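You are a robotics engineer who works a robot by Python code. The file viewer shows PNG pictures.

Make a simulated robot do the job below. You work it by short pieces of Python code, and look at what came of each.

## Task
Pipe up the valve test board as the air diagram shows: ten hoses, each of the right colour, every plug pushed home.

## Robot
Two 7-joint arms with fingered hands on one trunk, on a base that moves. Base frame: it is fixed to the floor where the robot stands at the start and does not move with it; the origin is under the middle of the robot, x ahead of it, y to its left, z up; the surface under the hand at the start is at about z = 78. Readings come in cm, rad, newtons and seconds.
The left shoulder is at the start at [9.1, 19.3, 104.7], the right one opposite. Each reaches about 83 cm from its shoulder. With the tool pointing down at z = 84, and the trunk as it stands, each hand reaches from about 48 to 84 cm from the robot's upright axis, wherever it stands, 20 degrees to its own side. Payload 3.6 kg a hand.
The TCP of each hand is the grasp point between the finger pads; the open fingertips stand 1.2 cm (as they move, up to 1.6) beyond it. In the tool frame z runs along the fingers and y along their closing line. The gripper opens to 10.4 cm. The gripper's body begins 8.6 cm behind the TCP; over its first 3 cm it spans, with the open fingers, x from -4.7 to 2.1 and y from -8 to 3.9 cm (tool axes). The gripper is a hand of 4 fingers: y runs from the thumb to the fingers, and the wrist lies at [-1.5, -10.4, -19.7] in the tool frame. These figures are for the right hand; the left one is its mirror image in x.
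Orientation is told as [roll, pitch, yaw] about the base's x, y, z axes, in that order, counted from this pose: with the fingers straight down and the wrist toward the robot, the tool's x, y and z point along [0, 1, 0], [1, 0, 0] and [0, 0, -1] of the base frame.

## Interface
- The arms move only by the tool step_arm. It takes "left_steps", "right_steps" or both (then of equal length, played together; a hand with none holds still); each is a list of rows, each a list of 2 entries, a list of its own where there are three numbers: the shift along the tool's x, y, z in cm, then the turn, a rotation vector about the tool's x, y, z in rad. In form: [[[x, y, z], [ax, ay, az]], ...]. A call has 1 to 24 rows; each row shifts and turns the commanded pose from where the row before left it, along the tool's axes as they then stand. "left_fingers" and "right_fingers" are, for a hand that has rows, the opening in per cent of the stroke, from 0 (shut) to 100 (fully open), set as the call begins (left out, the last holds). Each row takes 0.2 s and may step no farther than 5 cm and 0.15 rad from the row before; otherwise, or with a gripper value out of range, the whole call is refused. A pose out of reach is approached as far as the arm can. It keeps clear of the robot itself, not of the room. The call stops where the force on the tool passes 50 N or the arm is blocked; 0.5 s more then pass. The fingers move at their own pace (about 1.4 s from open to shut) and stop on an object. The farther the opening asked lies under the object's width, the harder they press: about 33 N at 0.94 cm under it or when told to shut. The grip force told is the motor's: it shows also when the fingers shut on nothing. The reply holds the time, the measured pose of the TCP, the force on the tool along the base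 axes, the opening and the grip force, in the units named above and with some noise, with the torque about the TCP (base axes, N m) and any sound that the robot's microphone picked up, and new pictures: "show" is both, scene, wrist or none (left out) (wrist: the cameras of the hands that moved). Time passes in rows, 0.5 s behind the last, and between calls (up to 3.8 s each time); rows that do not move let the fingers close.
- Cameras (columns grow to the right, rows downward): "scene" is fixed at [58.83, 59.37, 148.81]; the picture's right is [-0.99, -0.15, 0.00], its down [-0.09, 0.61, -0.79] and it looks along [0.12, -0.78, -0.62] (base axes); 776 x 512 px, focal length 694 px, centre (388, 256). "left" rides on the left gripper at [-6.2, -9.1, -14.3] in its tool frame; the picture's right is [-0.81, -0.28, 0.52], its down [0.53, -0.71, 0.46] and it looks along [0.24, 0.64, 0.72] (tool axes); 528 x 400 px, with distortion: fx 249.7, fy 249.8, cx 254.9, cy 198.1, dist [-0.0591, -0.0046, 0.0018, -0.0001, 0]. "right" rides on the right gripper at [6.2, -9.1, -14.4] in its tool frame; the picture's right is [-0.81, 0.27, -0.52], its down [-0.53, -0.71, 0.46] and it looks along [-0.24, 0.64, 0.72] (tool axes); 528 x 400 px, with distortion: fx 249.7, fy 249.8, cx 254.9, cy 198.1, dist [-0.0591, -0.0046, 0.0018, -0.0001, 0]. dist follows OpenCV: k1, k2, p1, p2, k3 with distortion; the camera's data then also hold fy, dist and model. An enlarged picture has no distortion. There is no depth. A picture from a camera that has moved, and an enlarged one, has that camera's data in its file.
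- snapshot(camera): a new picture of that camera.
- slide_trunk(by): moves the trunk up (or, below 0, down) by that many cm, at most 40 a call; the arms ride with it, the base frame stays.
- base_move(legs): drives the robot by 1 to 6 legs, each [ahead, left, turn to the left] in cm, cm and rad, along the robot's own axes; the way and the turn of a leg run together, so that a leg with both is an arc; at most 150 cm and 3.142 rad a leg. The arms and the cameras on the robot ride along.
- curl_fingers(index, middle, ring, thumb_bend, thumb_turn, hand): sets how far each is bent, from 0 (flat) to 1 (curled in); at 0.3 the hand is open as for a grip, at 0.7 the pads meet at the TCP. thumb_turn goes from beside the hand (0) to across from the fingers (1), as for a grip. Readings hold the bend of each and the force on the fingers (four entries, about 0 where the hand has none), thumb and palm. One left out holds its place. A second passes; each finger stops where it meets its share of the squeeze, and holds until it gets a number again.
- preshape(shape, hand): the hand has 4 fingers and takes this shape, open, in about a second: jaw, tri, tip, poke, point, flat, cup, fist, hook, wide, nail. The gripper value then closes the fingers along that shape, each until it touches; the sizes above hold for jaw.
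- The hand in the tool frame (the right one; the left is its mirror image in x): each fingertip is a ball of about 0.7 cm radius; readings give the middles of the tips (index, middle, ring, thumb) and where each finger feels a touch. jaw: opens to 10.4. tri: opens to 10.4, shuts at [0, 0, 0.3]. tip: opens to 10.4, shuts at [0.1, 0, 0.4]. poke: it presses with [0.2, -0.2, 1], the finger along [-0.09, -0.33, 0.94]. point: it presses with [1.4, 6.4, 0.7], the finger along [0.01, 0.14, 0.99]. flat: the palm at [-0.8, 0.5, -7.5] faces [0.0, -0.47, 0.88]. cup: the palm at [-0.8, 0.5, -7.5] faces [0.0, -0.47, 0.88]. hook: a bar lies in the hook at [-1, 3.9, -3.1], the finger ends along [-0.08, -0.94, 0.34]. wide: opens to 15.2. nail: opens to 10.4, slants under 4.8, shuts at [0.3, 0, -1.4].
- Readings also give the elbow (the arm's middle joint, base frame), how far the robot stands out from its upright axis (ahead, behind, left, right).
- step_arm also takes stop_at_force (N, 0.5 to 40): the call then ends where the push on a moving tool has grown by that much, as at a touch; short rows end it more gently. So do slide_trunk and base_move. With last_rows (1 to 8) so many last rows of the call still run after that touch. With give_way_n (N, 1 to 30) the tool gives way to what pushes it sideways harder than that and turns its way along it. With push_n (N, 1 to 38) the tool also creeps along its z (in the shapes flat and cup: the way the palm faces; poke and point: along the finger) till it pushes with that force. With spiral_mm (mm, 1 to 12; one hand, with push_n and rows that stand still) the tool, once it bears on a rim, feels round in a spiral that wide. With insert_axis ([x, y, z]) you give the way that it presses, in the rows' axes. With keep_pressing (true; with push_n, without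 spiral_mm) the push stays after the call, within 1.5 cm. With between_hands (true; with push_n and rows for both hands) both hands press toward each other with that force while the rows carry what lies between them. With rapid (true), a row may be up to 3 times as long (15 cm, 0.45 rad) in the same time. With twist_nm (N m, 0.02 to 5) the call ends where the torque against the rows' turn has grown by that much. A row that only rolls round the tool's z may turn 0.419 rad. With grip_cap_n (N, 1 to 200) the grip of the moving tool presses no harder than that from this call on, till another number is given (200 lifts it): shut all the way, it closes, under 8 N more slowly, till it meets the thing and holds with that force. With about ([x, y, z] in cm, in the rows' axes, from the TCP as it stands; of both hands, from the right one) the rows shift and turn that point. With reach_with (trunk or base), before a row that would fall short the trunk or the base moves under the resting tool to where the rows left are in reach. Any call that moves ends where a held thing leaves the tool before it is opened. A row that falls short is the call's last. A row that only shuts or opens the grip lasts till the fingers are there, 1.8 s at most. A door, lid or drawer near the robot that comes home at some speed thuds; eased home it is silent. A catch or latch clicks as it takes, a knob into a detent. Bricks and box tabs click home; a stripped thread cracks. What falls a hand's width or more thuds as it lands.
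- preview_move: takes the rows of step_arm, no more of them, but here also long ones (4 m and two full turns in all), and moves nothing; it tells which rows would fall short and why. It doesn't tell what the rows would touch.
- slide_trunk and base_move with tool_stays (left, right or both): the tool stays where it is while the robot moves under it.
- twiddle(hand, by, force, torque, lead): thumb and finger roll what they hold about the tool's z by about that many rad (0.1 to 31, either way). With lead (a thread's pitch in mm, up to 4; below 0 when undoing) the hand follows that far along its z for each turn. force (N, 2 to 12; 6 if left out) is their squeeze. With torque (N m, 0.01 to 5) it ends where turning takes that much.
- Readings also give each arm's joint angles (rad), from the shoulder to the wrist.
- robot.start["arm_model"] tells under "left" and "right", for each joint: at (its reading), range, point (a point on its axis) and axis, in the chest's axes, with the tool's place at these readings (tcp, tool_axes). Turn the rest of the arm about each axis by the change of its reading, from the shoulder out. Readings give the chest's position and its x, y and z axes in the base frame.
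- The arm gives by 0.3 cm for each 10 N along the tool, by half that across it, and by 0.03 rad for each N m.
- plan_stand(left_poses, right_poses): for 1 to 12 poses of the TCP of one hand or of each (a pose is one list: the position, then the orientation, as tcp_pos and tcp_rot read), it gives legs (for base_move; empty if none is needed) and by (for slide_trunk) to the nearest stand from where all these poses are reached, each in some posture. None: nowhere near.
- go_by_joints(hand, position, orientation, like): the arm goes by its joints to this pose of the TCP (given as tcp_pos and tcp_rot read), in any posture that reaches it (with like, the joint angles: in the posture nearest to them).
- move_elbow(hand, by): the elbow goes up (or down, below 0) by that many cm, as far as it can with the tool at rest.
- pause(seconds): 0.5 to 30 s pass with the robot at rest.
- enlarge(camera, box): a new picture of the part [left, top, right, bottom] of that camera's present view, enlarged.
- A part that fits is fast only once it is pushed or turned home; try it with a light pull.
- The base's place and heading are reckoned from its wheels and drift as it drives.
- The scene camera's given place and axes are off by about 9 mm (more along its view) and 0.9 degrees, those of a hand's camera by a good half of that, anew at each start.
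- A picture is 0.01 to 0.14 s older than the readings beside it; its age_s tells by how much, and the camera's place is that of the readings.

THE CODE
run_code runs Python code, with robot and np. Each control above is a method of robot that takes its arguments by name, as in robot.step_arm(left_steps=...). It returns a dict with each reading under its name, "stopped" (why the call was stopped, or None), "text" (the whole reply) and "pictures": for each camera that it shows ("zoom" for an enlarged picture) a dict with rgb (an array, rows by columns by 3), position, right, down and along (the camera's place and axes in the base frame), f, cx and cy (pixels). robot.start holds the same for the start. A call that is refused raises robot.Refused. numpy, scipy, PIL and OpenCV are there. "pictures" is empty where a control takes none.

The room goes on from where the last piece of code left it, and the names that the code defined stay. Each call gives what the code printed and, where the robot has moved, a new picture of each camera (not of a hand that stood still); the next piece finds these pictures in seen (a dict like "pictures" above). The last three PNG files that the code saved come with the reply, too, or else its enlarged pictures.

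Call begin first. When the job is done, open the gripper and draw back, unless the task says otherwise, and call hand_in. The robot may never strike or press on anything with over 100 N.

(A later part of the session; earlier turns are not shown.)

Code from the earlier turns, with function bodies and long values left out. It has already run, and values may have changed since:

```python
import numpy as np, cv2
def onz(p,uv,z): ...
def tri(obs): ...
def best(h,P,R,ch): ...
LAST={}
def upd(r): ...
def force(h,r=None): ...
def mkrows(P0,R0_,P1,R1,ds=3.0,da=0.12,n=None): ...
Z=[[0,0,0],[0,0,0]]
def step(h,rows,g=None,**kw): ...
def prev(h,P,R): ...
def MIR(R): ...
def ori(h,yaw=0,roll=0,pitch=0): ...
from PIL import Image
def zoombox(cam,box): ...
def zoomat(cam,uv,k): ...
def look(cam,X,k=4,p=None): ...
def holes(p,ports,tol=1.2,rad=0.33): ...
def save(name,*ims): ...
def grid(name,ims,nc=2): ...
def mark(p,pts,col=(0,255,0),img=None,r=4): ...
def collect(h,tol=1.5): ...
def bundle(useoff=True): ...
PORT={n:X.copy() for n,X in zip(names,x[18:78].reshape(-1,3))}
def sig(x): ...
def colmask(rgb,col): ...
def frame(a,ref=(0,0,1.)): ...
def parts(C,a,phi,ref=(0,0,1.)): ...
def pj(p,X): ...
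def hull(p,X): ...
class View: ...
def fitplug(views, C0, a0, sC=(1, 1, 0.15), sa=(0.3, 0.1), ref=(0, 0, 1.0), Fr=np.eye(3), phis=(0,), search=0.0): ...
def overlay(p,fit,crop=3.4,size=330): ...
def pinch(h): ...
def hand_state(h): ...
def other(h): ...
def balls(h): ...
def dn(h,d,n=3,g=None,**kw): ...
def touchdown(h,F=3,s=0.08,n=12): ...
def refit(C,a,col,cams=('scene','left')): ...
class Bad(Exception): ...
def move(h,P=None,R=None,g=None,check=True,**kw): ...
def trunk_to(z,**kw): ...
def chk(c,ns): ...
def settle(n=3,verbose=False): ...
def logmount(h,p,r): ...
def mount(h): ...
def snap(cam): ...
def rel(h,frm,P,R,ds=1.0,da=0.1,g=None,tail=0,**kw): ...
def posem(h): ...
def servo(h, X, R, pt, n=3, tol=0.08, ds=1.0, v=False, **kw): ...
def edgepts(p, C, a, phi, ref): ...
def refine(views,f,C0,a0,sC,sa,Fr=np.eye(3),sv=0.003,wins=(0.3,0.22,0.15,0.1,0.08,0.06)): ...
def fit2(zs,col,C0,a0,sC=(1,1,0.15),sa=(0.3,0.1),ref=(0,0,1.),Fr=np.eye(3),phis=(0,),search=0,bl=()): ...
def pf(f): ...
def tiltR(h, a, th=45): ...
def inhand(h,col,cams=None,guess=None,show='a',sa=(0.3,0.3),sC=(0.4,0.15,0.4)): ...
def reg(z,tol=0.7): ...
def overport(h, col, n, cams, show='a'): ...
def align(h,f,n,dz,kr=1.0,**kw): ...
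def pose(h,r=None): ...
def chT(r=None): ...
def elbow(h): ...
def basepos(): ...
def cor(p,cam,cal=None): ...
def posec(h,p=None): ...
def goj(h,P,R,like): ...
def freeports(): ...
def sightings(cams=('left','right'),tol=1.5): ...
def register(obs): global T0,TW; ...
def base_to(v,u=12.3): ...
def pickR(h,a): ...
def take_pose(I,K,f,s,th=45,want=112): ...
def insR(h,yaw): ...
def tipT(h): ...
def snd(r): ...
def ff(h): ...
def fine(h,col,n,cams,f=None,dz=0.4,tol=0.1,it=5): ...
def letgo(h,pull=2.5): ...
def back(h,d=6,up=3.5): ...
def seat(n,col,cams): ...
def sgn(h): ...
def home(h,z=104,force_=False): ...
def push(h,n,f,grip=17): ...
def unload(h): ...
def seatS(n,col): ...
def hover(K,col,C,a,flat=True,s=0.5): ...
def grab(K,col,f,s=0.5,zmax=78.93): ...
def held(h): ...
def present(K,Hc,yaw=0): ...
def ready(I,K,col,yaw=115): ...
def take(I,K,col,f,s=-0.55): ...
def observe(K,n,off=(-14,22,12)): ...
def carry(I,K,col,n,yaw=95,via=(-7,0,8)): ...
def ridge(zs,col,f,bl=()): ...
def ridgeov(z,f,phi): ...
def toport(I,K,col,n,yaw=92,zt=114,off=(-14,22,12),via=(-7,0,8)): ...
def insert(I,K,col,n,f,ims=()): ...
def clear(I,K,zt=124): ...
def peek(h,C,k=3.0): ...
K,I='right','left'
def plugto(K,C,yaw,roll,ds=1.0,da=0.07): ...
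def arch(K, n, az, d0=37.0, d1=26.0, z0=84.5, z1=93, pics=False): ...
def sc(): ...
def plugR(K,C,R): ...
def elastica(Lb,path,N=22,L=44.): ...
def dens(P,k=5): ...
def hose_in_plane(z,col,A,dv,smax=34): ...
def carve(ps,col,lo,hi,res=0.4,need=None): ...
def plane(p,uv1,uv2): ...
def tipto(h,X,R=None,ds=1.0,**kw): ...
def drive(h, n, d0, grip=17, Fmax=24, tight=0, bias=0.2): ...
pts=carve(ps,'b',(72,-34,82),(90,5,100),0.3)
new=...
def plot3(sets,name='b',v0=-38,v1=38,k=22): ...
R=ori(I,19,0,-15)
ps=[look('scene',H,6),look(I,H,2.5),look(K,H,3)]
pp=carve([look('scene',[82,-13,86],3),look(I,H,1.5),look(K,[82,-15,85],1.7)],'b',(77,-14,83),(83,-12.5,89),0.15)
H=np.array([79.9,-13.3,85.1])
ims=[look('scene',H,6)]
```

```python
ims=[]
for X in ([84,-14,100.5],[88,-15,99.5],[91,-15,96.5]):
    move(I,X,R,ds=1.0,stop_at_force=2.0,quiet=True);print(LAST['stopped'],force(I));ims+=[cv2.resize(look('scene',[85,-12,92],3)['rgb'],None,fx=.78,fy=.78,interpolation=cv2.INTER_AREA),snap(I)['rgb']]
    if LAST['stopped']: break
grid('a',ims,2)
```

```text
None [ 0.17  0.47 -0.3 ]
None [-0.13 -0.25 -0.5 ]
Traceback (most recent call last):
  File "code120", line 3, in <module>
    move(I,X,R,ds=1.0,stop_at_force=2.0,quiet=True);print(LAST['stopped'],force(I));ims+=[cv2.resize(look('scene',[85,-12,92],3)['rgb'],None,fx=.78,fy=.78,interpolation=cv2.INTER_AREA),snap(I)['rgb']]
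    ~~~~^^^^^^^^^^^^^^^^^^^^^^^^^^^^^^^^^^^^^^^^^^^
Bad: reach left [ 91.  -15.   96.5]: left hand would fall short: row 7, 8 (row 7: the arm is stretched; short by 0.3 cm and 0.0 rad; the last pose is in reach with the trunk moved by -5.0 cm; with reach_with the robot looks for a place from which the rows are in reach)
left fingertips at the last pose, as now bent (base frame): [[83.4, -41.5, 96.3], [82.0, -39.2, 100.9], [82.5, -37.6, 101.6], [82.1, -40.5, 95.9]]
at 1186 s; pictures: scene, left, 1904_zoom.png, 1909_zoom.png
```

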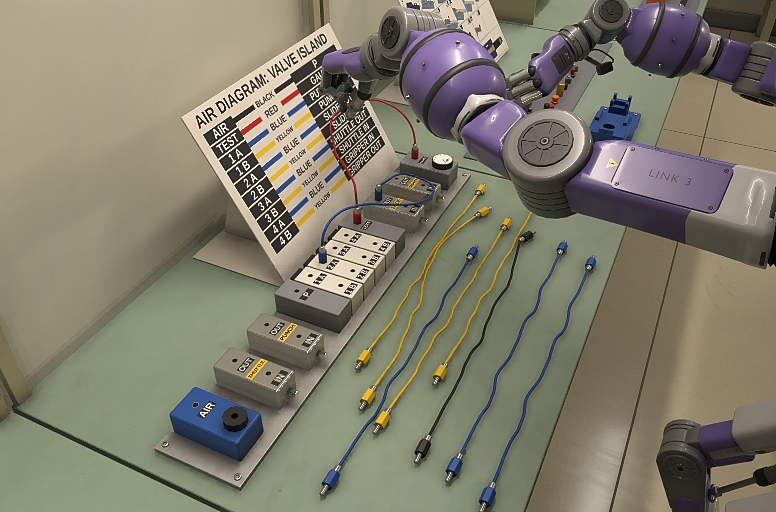

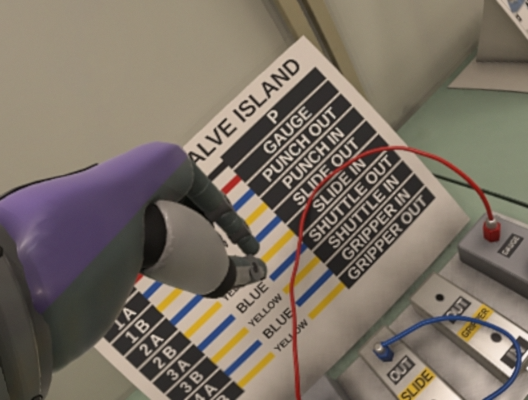

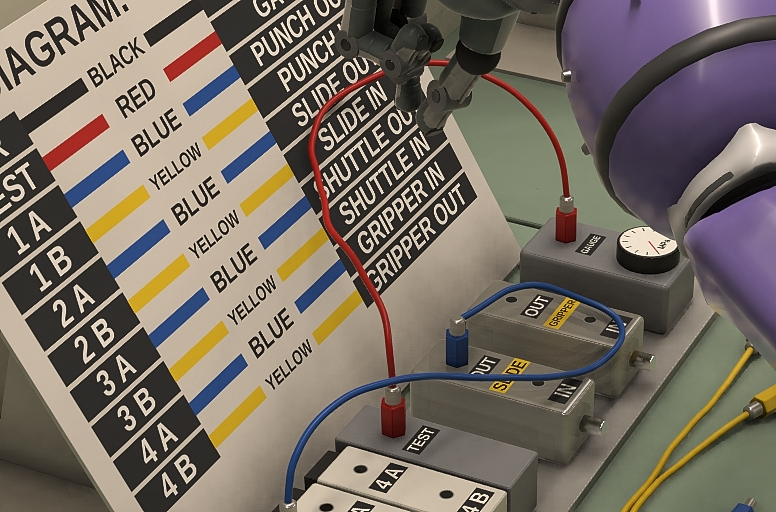

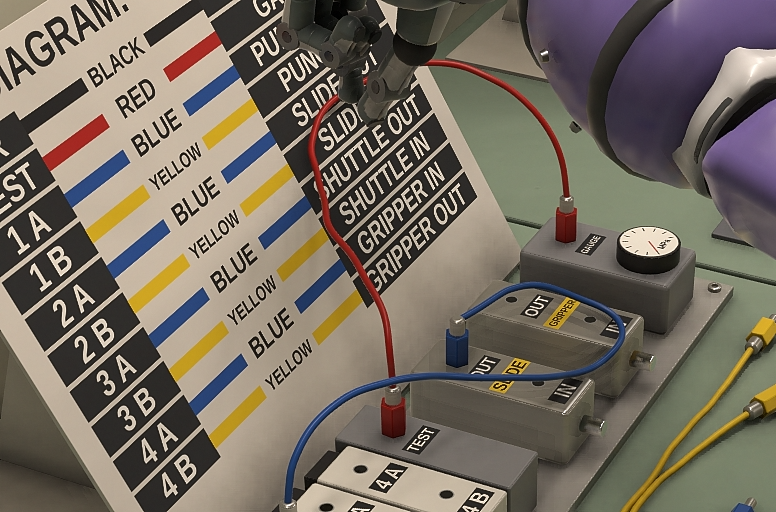

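```python
move(I,[78,-17,94],ori(I,5,0,-15),quiet=True)
trunk_to(111,tool_stays='both')
ps=[look('scene',[82,-13,86],3),look(I,[80,-20,84],1.4),look(K,[82,-15,85],1.7)]
pts=carve(ps,'b',(72,-34,82.4),(86,5,92),0.25)
plot3({'b':pts},'b',-36,8);save('a',*ps)
```

```text
trunk [15.5, -13.08, 111.49] None
at 1189 s; pictures: scene, left, b.png, a.png
```

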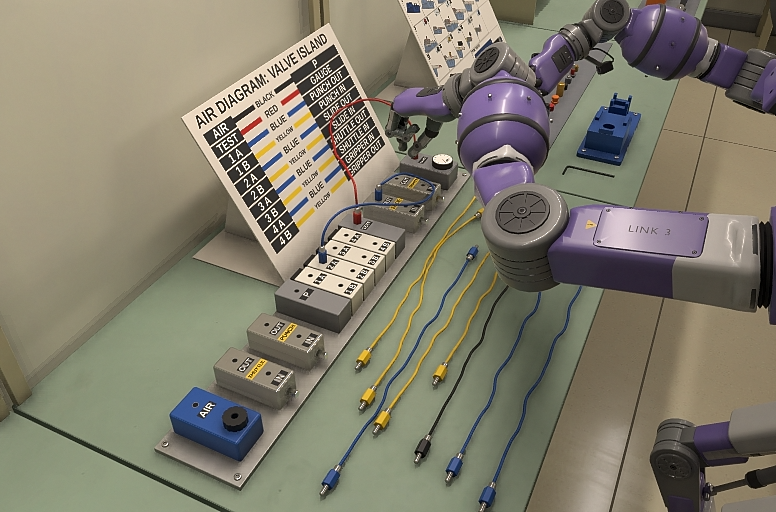

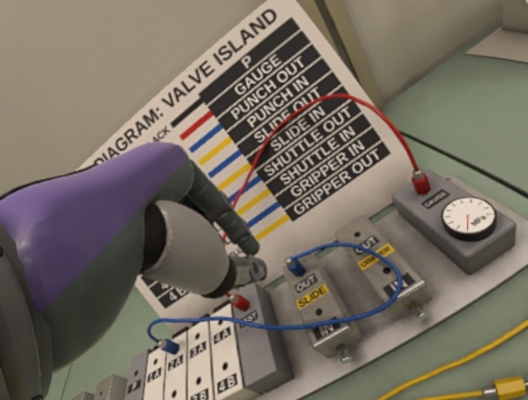

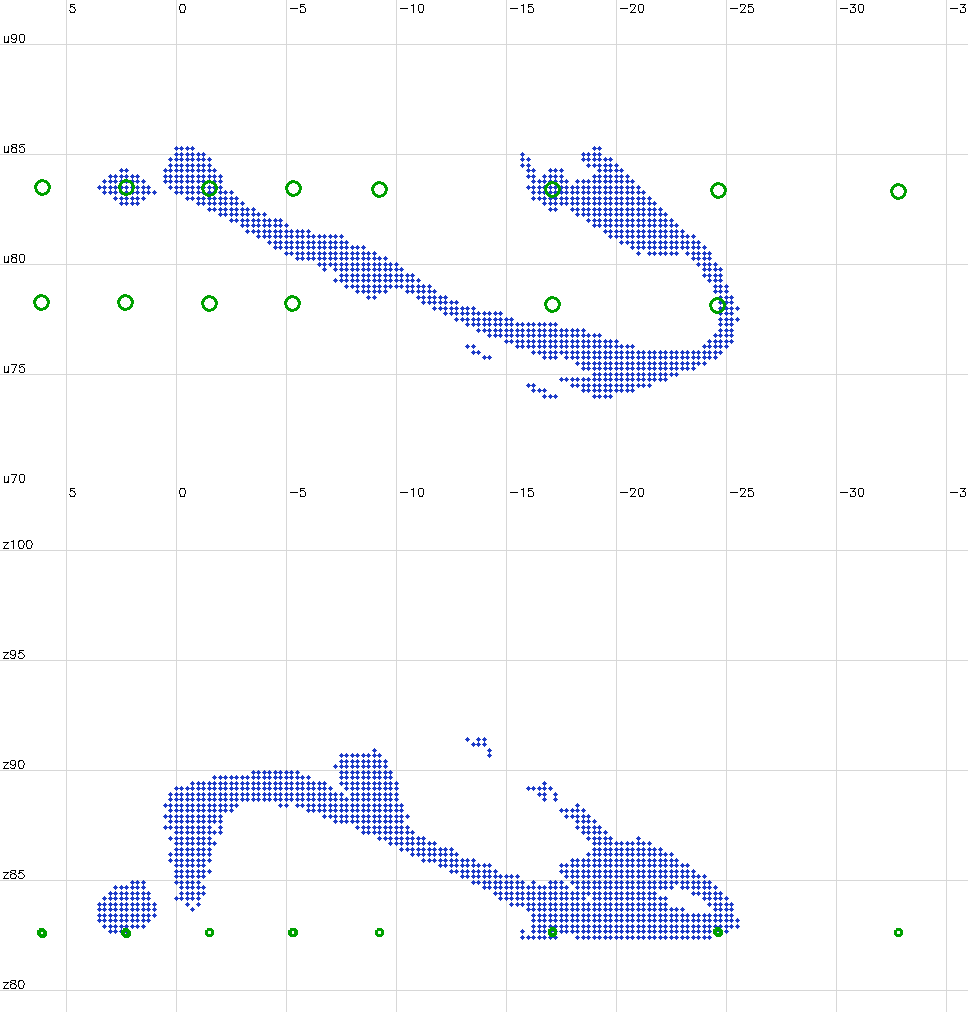

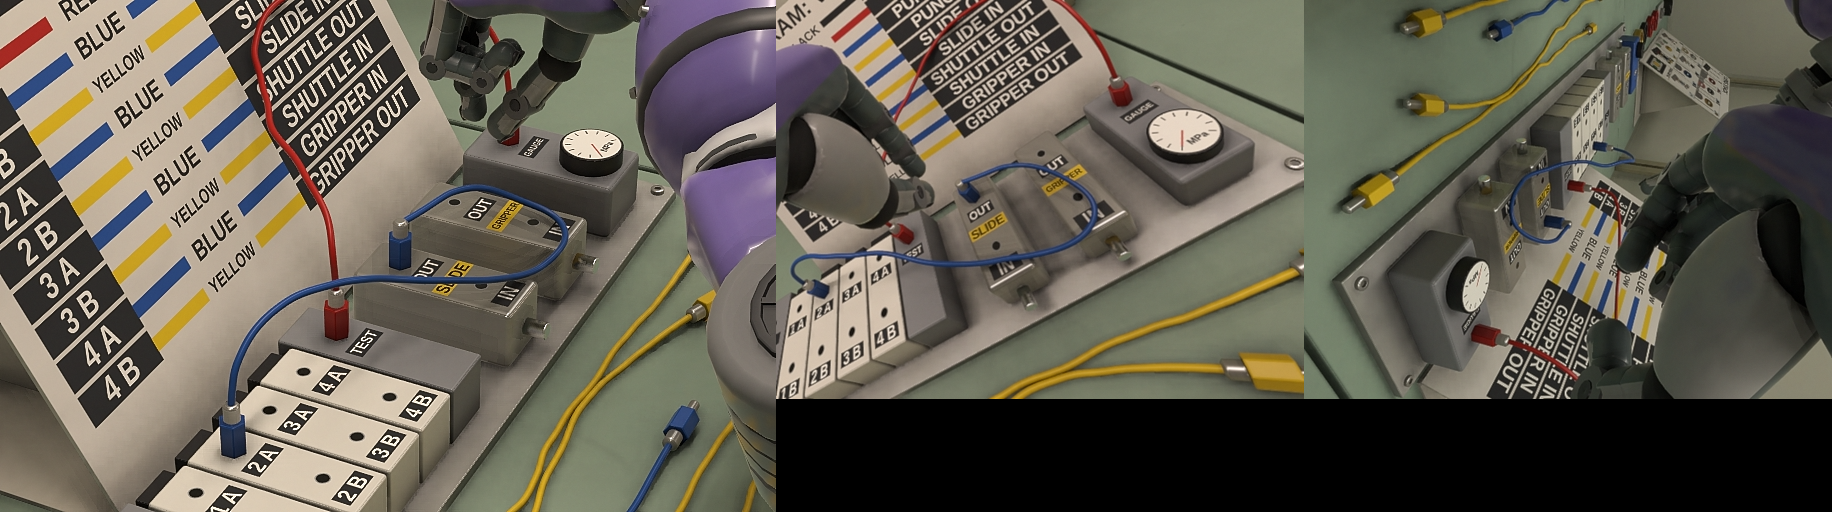

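```python
H=np.array([75.5,-20.8,83.1]);R=ori(I,5,0,-15)
move(I,H-4*R[:,2],R,g=22,ds=1.5,quiet=True)
move(I,H+1.2*R[:,2],R,ds=1.0,stop_at_force=3,quiet=True);print(LAST['stopped'])
step(I,[Z]*7,g=0,grip_cap_n=3);print(ff(I),LAST['left_fingertips'])
ims=[look(I,H,3)['rgb']]
def sv(C=(85,-12,90),k=3): return cv2.resize(look('scene',np.array(C,float),k)['rgb'],None,fx=.78,fy=.78,interpolation=cv2.INTER_AREA)
for X,p in (([76,-20.5,88],-15),([82,-19,97],-20),([88,-17,97],-28)):
    move(I,X,ori(I,5,0,p),ds=1.0,stop_at_force=2.5,quiet=True);print(LAST['stopped'],force(I))
    if X[2]>90: ims+=[sv(),snap(I)['rgb']]
    if LAST['stopped']: break
grid('a',ims,3)
```

```text
None
(0.0, 0.0) [[-0.19, 0.63, 0.4], [0.9, -0.35, -5.29], [2.53, -0.54, -6.06], [-0.06, -0.47, 0.29]]
None [ 0.51 -0.99 -0.1 ]
None [0.1  0.03 0.  ]
None [ 0.74  0.33 -0.1 ]
at 1206 s; pictures: scene, left, a.png
```

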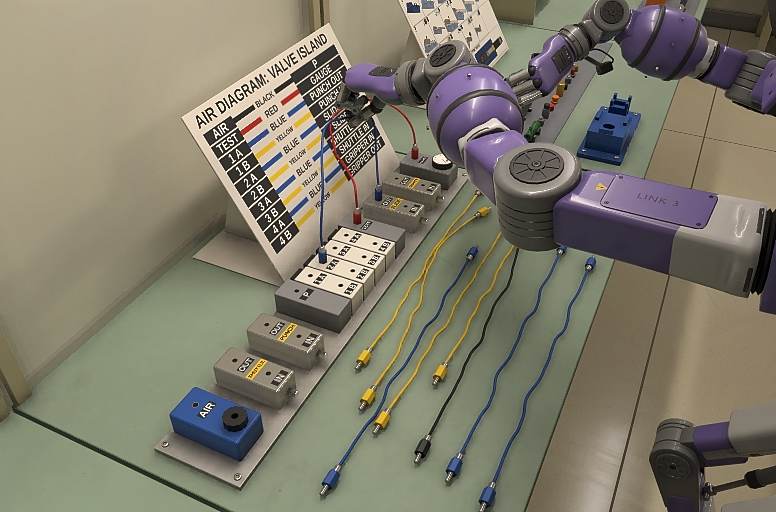

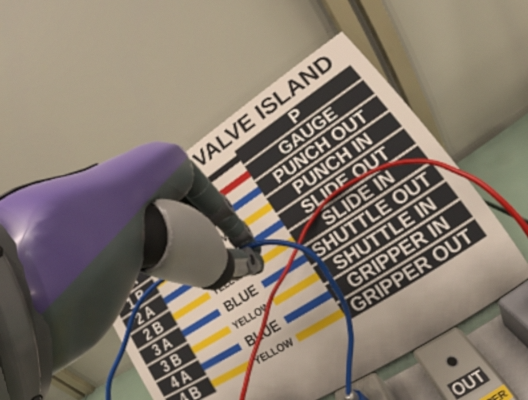

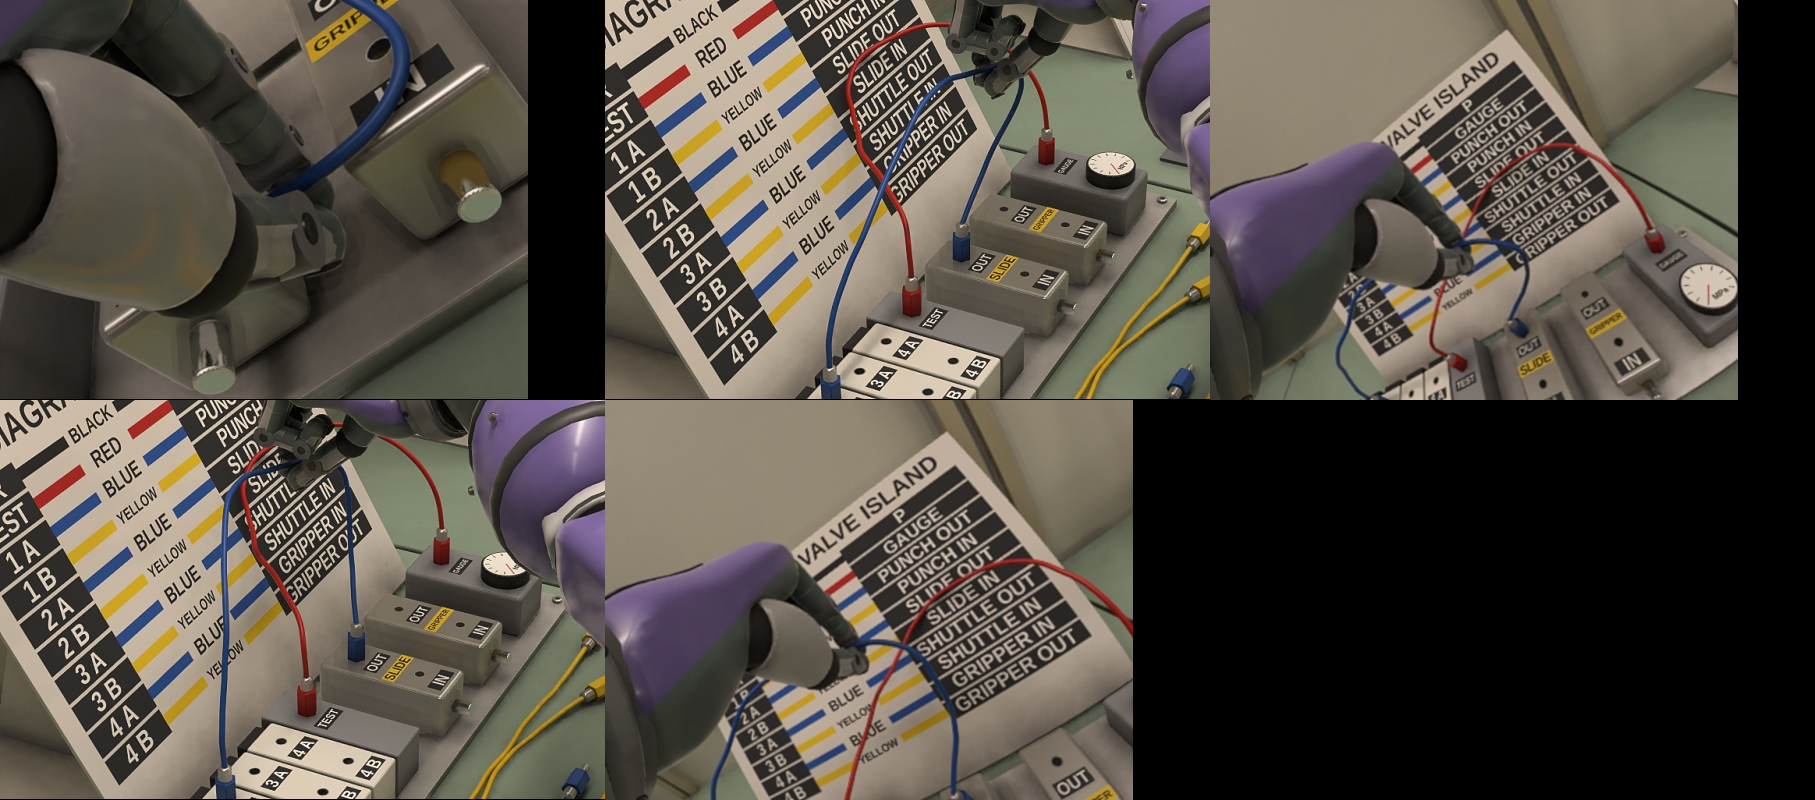

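```python
pl=snap(I);S=snap('scene')
A,e1=tri([(S,(328,22)),(pl,(343,32))]);B,e2=tri([(S,(384,163)),(pl,(484,236))]);print(A,e1,B,e2)
C_=onz(S,(282,285),78);print(C_)
for X,p in (([91.5,-14,95.5],-35),):
    move(I,X,ori(I,5,0,p),ds=0.8,stop_at_force=2.0,quiet=True);print(LAST['stopped'],force(I))
save('a',sv(),snap(I),snap(K))
```

```text
[102.92 -36.19 104.48] [0.11589944268177427, 0.11589944268176604] [ 92.32 -35.93  78.72] [1.3219691492657077, 1.321969149265687]
[89.41  5.37 78.  ]
None [ 0.12 -0.07  0.5 ]
at 1208 s; pictures: scene, left, a.png
```

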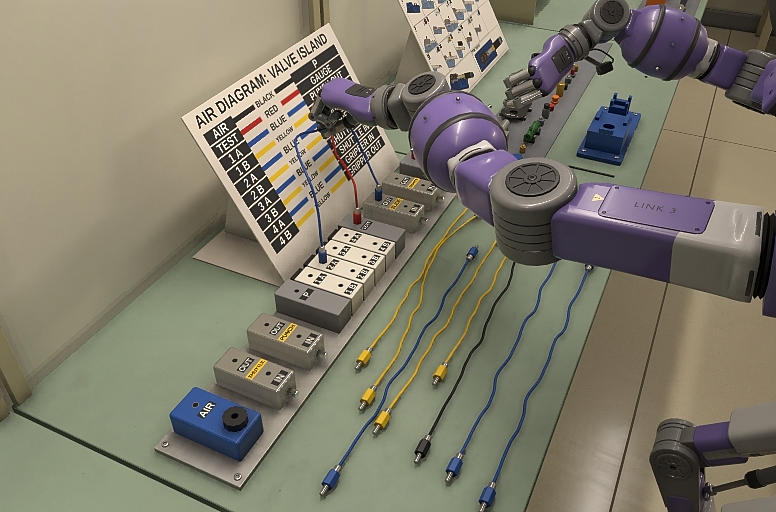

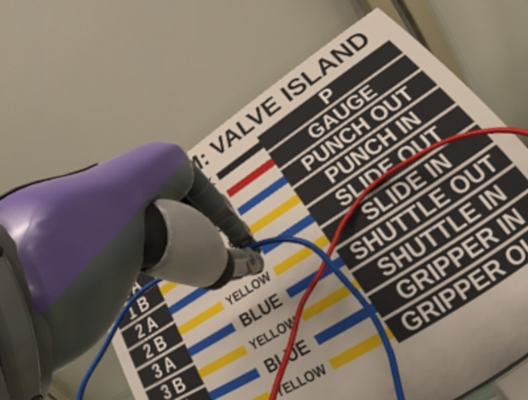

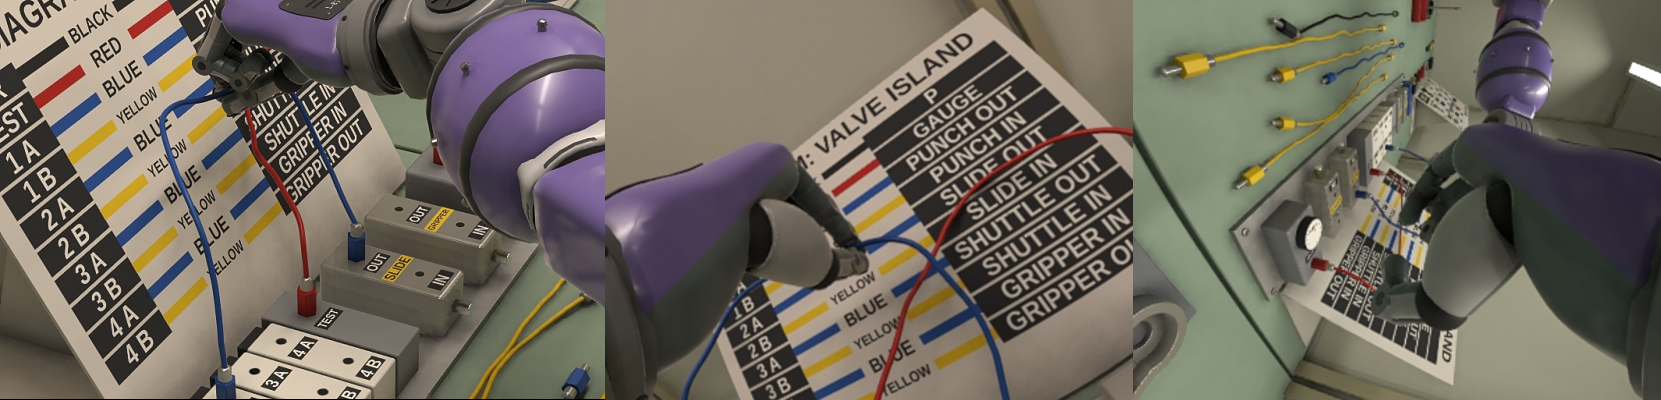

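```python
step(I,[Z]*4,g=20)
P,R=pose(I);move(I,P+[-3,0,6],R,ds=1.5,quiet=True);move(I,[74,-10,100],ori(I,30,-10,-10),quiet=True)
save('a',sv(),snap(I),snap(K))
```

```text
at 1213 s; pictures: scene, left, a.png
```

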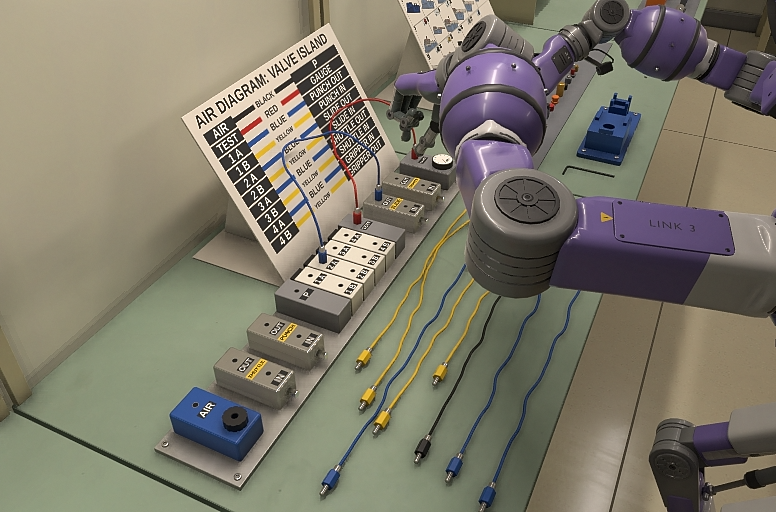

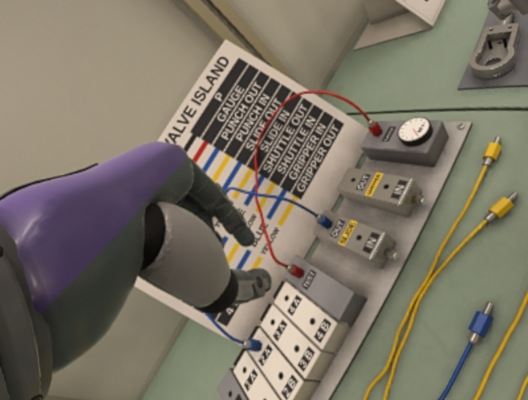

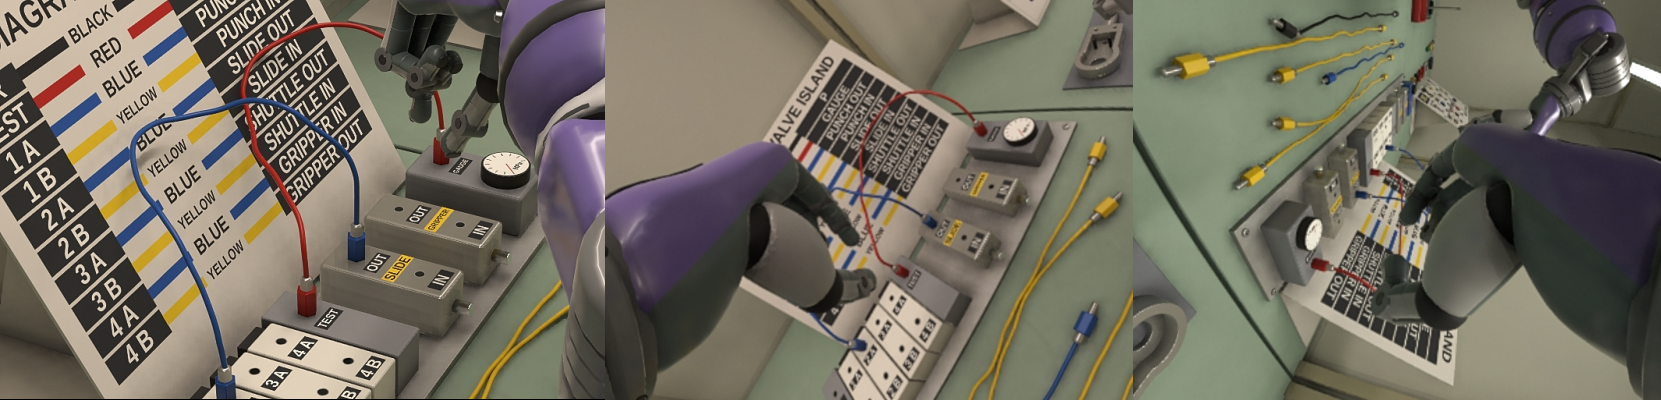

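```python
new='''
def sv(C=(85,-12,90),k=3): return cv2.resize(look('scene',np.array(C,float),k)['rgb'],None,fx=.78,fy=.78,interpolation=cv2.INTER_AREA)
def tipto(h,X,R=None,ds=1.0,**kw):
    R=pose(h)[1] if R is None else R
    r=move(h,np.array(X,float)-R@tipT(h),R,ds=ds,quiet=True,**kw);held(h);return r
def push(h,n,f,grip=17):
    z0=pose(h)[0][2]-(f['tip']-PORT[n])[2];log=[]
    for i in range(16):
        r=dn(h,(0,0,-0.15),2);F=force(h);d=z0-pose(h)[0][2];log.append('%.2f:%.1f(%.0f,%.0f)'%(d,F[2],F[0],F[1]))
        if r['stopped']: print(log);raise Bad(r['stopped'])
        if d>0.4: break
        if F[2]>5 and d<0.28:
            print(log);dn(h,(0,0,0.8),1);raise Bad('pin on the rim')
    print('enter',' '.join(log))
    return drive(h,n,d,grip)
def unload(h,g=15):
    for i in range(12):
        F=force(h)
        if F[2]<2.5: break
        s=np.clip(0.02*F[:2],-.08,.08);dn(h,(s[0],s[1],float(np.clip(0.03*F[2],0.1,0.4))),2)
    step(h,[Z]*2,g=g)
'''
open('/workdir/lib.py','a').write(new);exec(new)
P,R=pose(K);move(K,[62,P[1],101],ori(K,65,-15,0),quiet=True)
move(I,[62,-2,102],ori(I,30,-5,0),quiet=True)
home(I,102);home(K,102);trunk_to(124)
print(basepos());base_to(3.0)
for h in ('left','right'): print(h,pose(h)[0],LAST[h+'_joint angles'])
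o1=sightings();print([len(o[2]) for o in o1])
save('a',snap('left'),snap('right'))
```

```text
left at [ 56.84  22.25 102.57] err 0.59 0.010 F [ 0.31 -0.32  0.5 ] elb [ 23.65  42.47 111.04] q [ 2.07  1.53 -1.1   2.08  1.74 -1.24  0.48]
trunk [12.59, -12.17, 124.54] None
(array([11.97, -7.71]), np.float64(0.01617035837203884))
base None (array([12.75,  2.94]), np.float64(0.019170358372038843))
left [ 57.21  33.17 115.35] [1.335, 1.377, -0.538, 1.99, 1.614, -1.333, 0.468]
right [ 57.47 -26.99 114.81] [1.059, 1.354, -0.234, 2.012, 1.58, -1.37, 0.469]
[6, 15, 11, 15]
at 1226 s; pictures: scene, right, left, a.png
```

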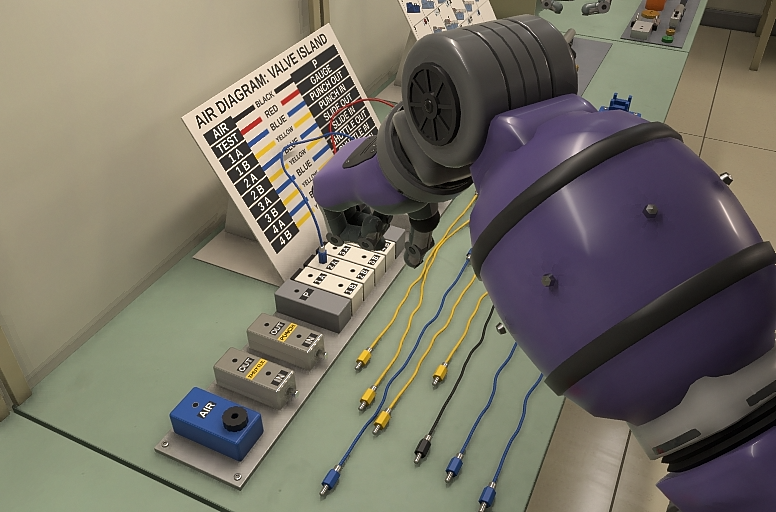

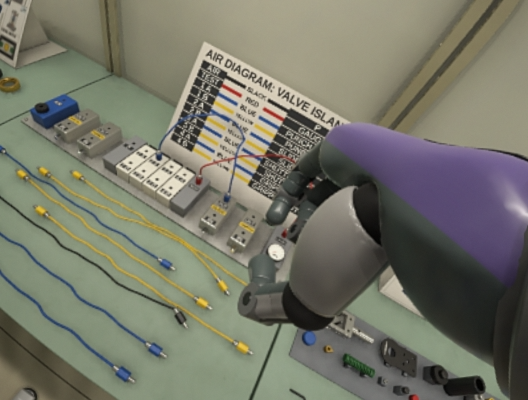

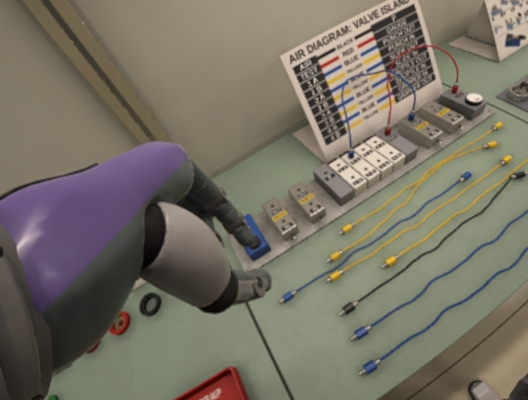

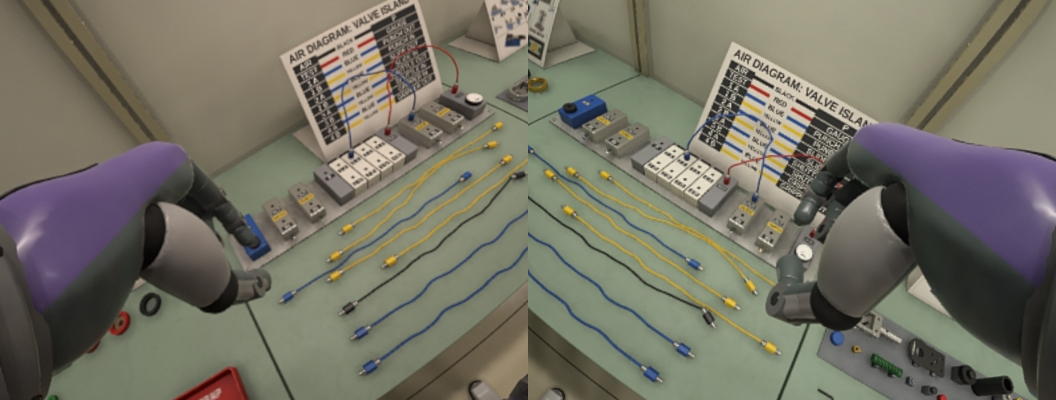

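```python
move('left',[64,28,98],ori('left',10,10,0),quiet=True);move('right',[64,-22,98],ori('right',10,10,0),quiet=True)
register([o1,sightings()])
K,I,col='left','right','b'
f,i1=hover(K,col,[65,33.4,78.6],[0,1,0]);save('a',*i1)
```

```text
register [-0.06 -0.05 -0.  ] rms 0.37 n [21, 26, 27, 23] view offs [-0.2  1.2 -0.1  0.1  1.4 -2.1 -0.2 -1.1] base (array([12.7 ,  2.96]), np.float64(0.018232818905327408))
left at [65.16 35.31 80.57] err 0.28 0.006 F [-0.46 -0.56  0.3 ] elb [ 28.81  46.88 107.68] q [ 0.9   0.97 -0.86  1.59  0.66 -0.8   0.65]
plug C [64.86 33.44 78.6 ] a [-0.  1.  0.] phi 0.10 inl [52.] off [0.]
at 1235 s; pictures: scene, right, left, a.png
```

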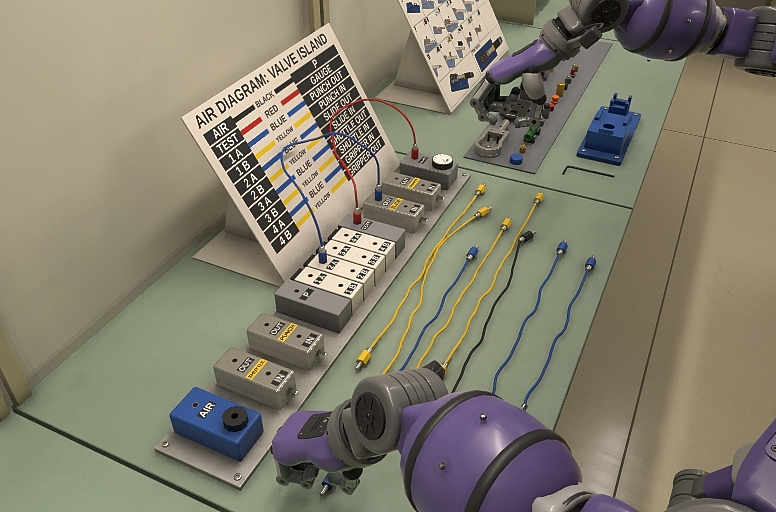

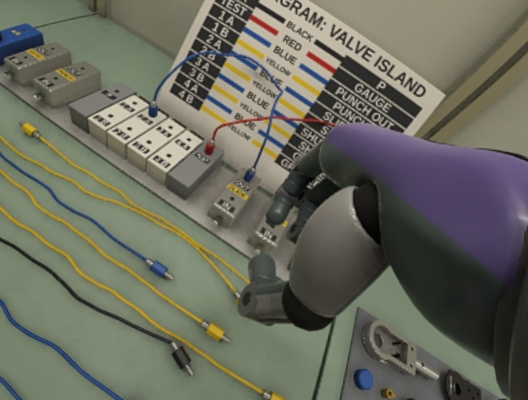

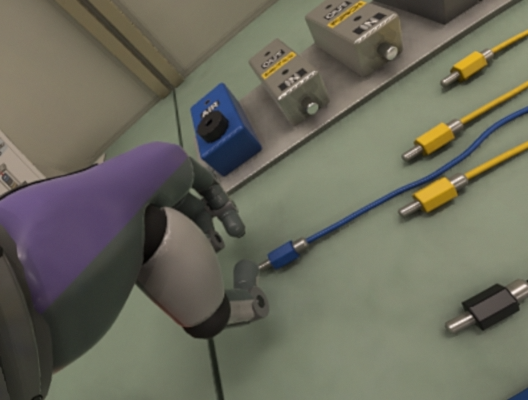

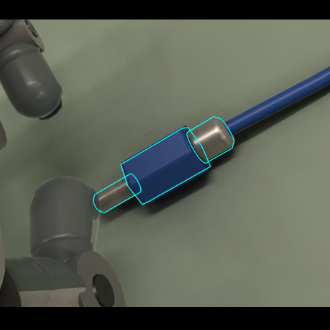

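```python
upd(robot.preshape(shape='tip',hand=I));step(I,[Z],g=20)
move(I,[58,-2,104],ori(I,70,-25,0),quiet=True)
f,i2=grab(K,col,f)
present(K,(62,18,93))
f,i3=ready(I,K,col)
save('a',*i2,*i3)
```

```text
down [ 0.02 -0.09  0.23] closed [-0.2  -0.11  0.2 ] z 78.80 (6.4, 4.6) None
held (3.8, 3.4) [-0.33, 1.11, -1.27] [-0.31, -1.43, -1.48]
inhand C [-0.77 -0.08 -1.26] a [1.   0.04 0.02] theta -89.0 tip [ 1.53  0.01 -1.22] phi 0.42 [44.] [0.]
left at [62.06 16.69 92.25] err 0.06 0.007 F [ 0.01  0.32 -0.2 ] elb [23.71 39.13 98.08] q [ 0.52  0.59 -0.32  1.41  2.36 -0.79 -0.24]
right at [ 58.04  16.25 100.46] err 0.14 0.004 F [ 0.54 -0.05 -0.1 ] elb [ 43.32 -25.43 107.27] q [ 1.33  0.39 -1.16  1.97  0.95 -0.94 -0.87]
inhand C [-0.77 -0.03 -1.22] a [ 1.   -0.01 -0.07] theta -94.1 tip [ 1.53 -0.05 -1.38] phi 0.38 [45. 43.] [0.   0.05]
at 1272 s; pictures: scene, right, left, a.png
```

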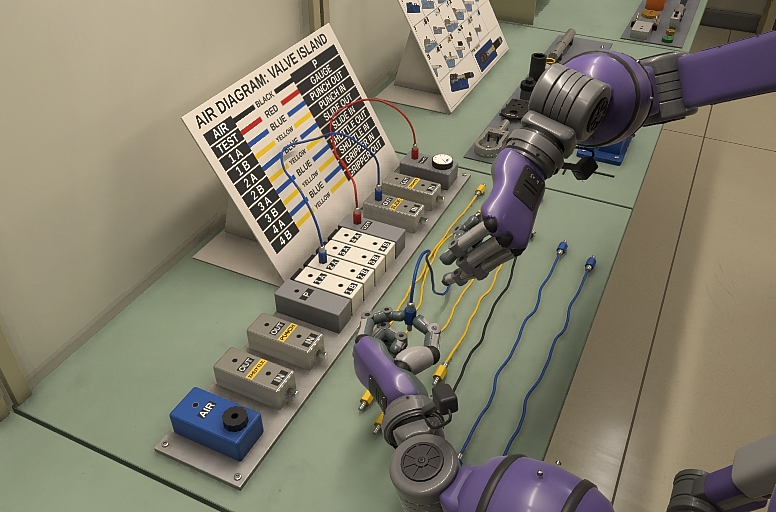

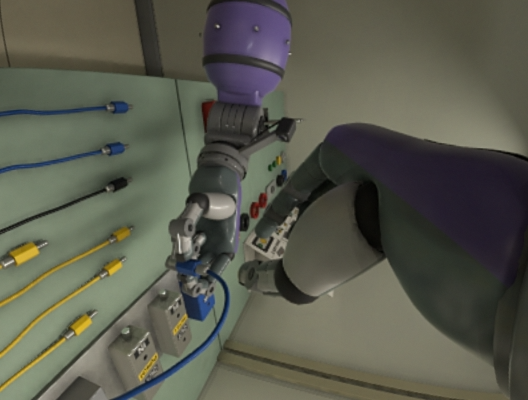

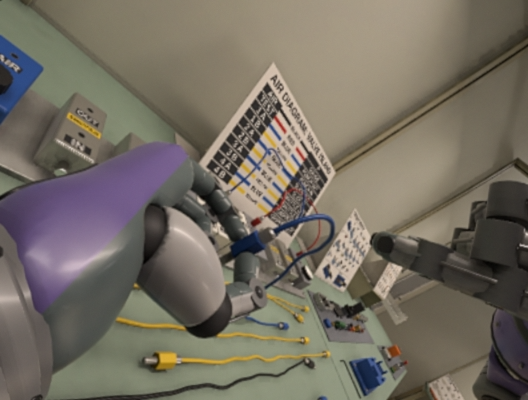

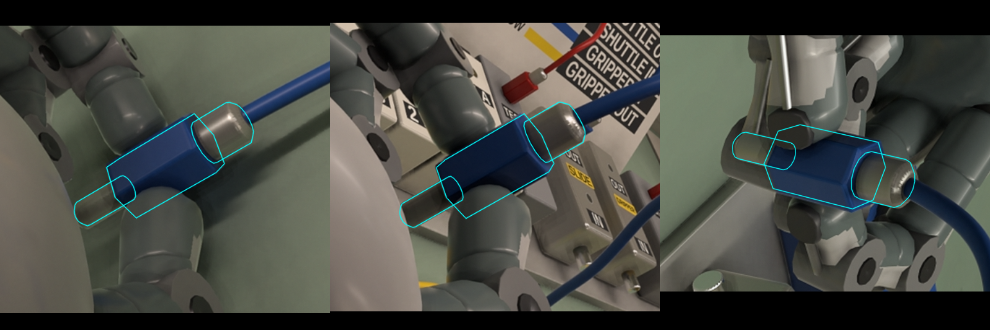

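```python
f,ims=take(I,K,col,f);save('b',*ims[2:])
n='PUNCH_OUT'
f,i1=toport(I,K,col,n,yaw=92,zt=114);save('a',*i1)
```

```text
take angle 98
offset in tool [ 0.13  0.05 -0.06] a [0.72 0.   0.7 ] [47. 19.]
offset in tool [0.03 0.02 0.04] a [ 0.72 -0.    0.69] [47. 20.]
closed (5.3, 5.7) [0.14, 1.13, 0.41] [0.02, -1.25, 0.31] K (3.8, 3.9)
inhand C [0.38 0.01 0.63] a [ 0.71 -0.02  0.7 ] theta 45.5 tip [ 2.02 -0.04  2.25] phi -0.10 [39. 34.] [0.   0.01]
left at [69.36 39.87 94.69] err 0.18 0.007 F [ 0.62 -0.33  0.1 ] elb [ 27.88  46.87 107.09] q [ 0.8   0.92 -0.23  1.26  1.95 -1.14 -2.43]
trunk [18.74, -2.66, 113.85] None
right at [83.61 17.77 88.98] err 0.32 0.006 F [0.56 0.9  0.1 ] elb [ 49.   -12.66 100.54] q [ 1.66 -0.03 -0.98  0.96  0.92 -0.75 -1.1 ]
tip-port [-0.13 -0.24  0.97] a [-0.01 -0.02 -1.  ] inl [44. 29.] off [0.   0.05] reg [True, True] dP [ 0.03 -0.11 -0.16] HOLD [0.38 0.01 0.55] [ 0.72 -0.04  0.69]
at 1298 s; pictures: scene, right, left, b.png, a.png
```

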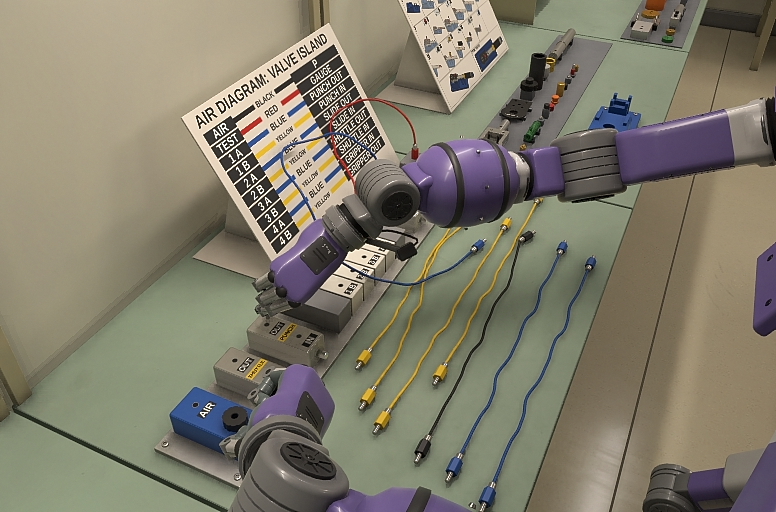

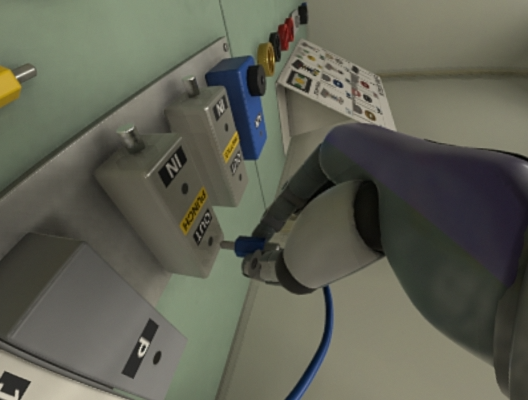

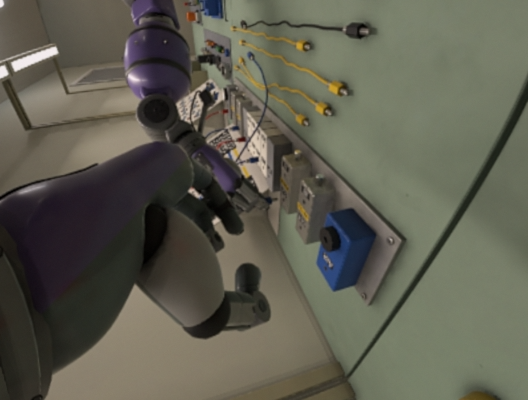

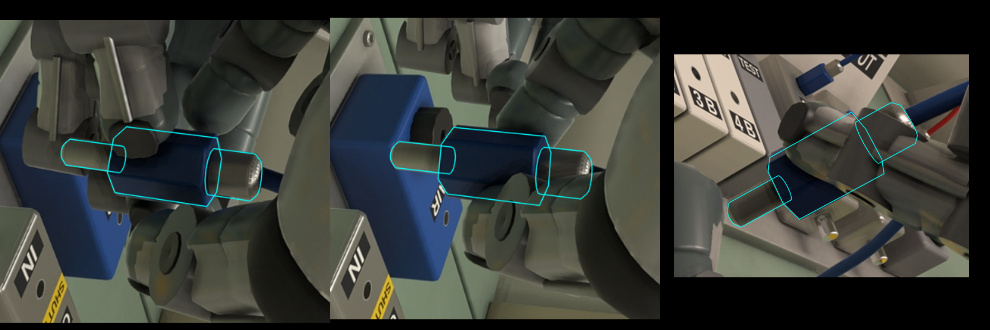

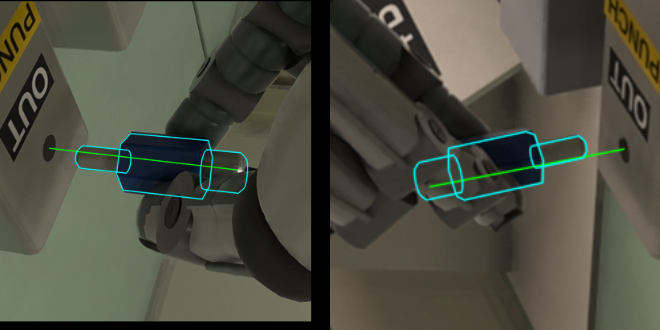

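```python
ims=insert(I,K,col,n,f,i1);save('a',*ims,seatS(n,col))
```

```text
tip-port [-0.03 -0.1   0.57] a [-0.   -0.01 -1.  ] inl [41. 30.] off [0.   0.02] reg [True, True] dP [-0.   -0.01 -0.02] HOLD [0.37 0.02 0.57] [ 0.72 -0.03  0.7 ]
tip-port [ 0.01 -0.02  0.34] a [ 0.01 -0.01 -1.  ] inl [44. 28.] off [0.   0.07] reg [True, True] dP [ 0.08 -0.1  -0.05] HOLD [ 0.41 -0.02  0.51] [ 0.71 -0.03  0.7 ]
enter -0.14:-0.3(0,0) 0.20:-0.2(-0,0) 0.35:0.3(0,0) 0.43:1.0(0,-0)
drive 0.48:1.9(0,-0) 0.58:3.4(-0,0) 0.62:4.5(1,1) 0.90:3.8(1,1) 0.90:4.8(1,0) 0.92:7.0(0,-0) 0.99:6.7(1,0) 1.20:9.4(1,-1) 1.21:8.9(0,1) 1.23:9.6(0,1) 1.46:10.6(1,0)* 1.48:8.3(0,1) 1.57:8.6(1,2) 1.60:10.9(0,2) 1.56:12.1(0,3) 1.58:14.9(-1,1) 1.57:14.3(-1,1) 1.59:15.5(0,1) 1.61:16.6(2,3) snap 1 [0.12, 1.11, 0.46] [-0.12, -0.96, 0.32]
seat PUNCH_OUT hex centre over the port [ 0.02 -0.04  0.99] [32. 42.]
seat (scene) PUNCH_OUT [0.   0.   0.95] [45.]
at 1325 s; pictures: scene, right, a.png
```

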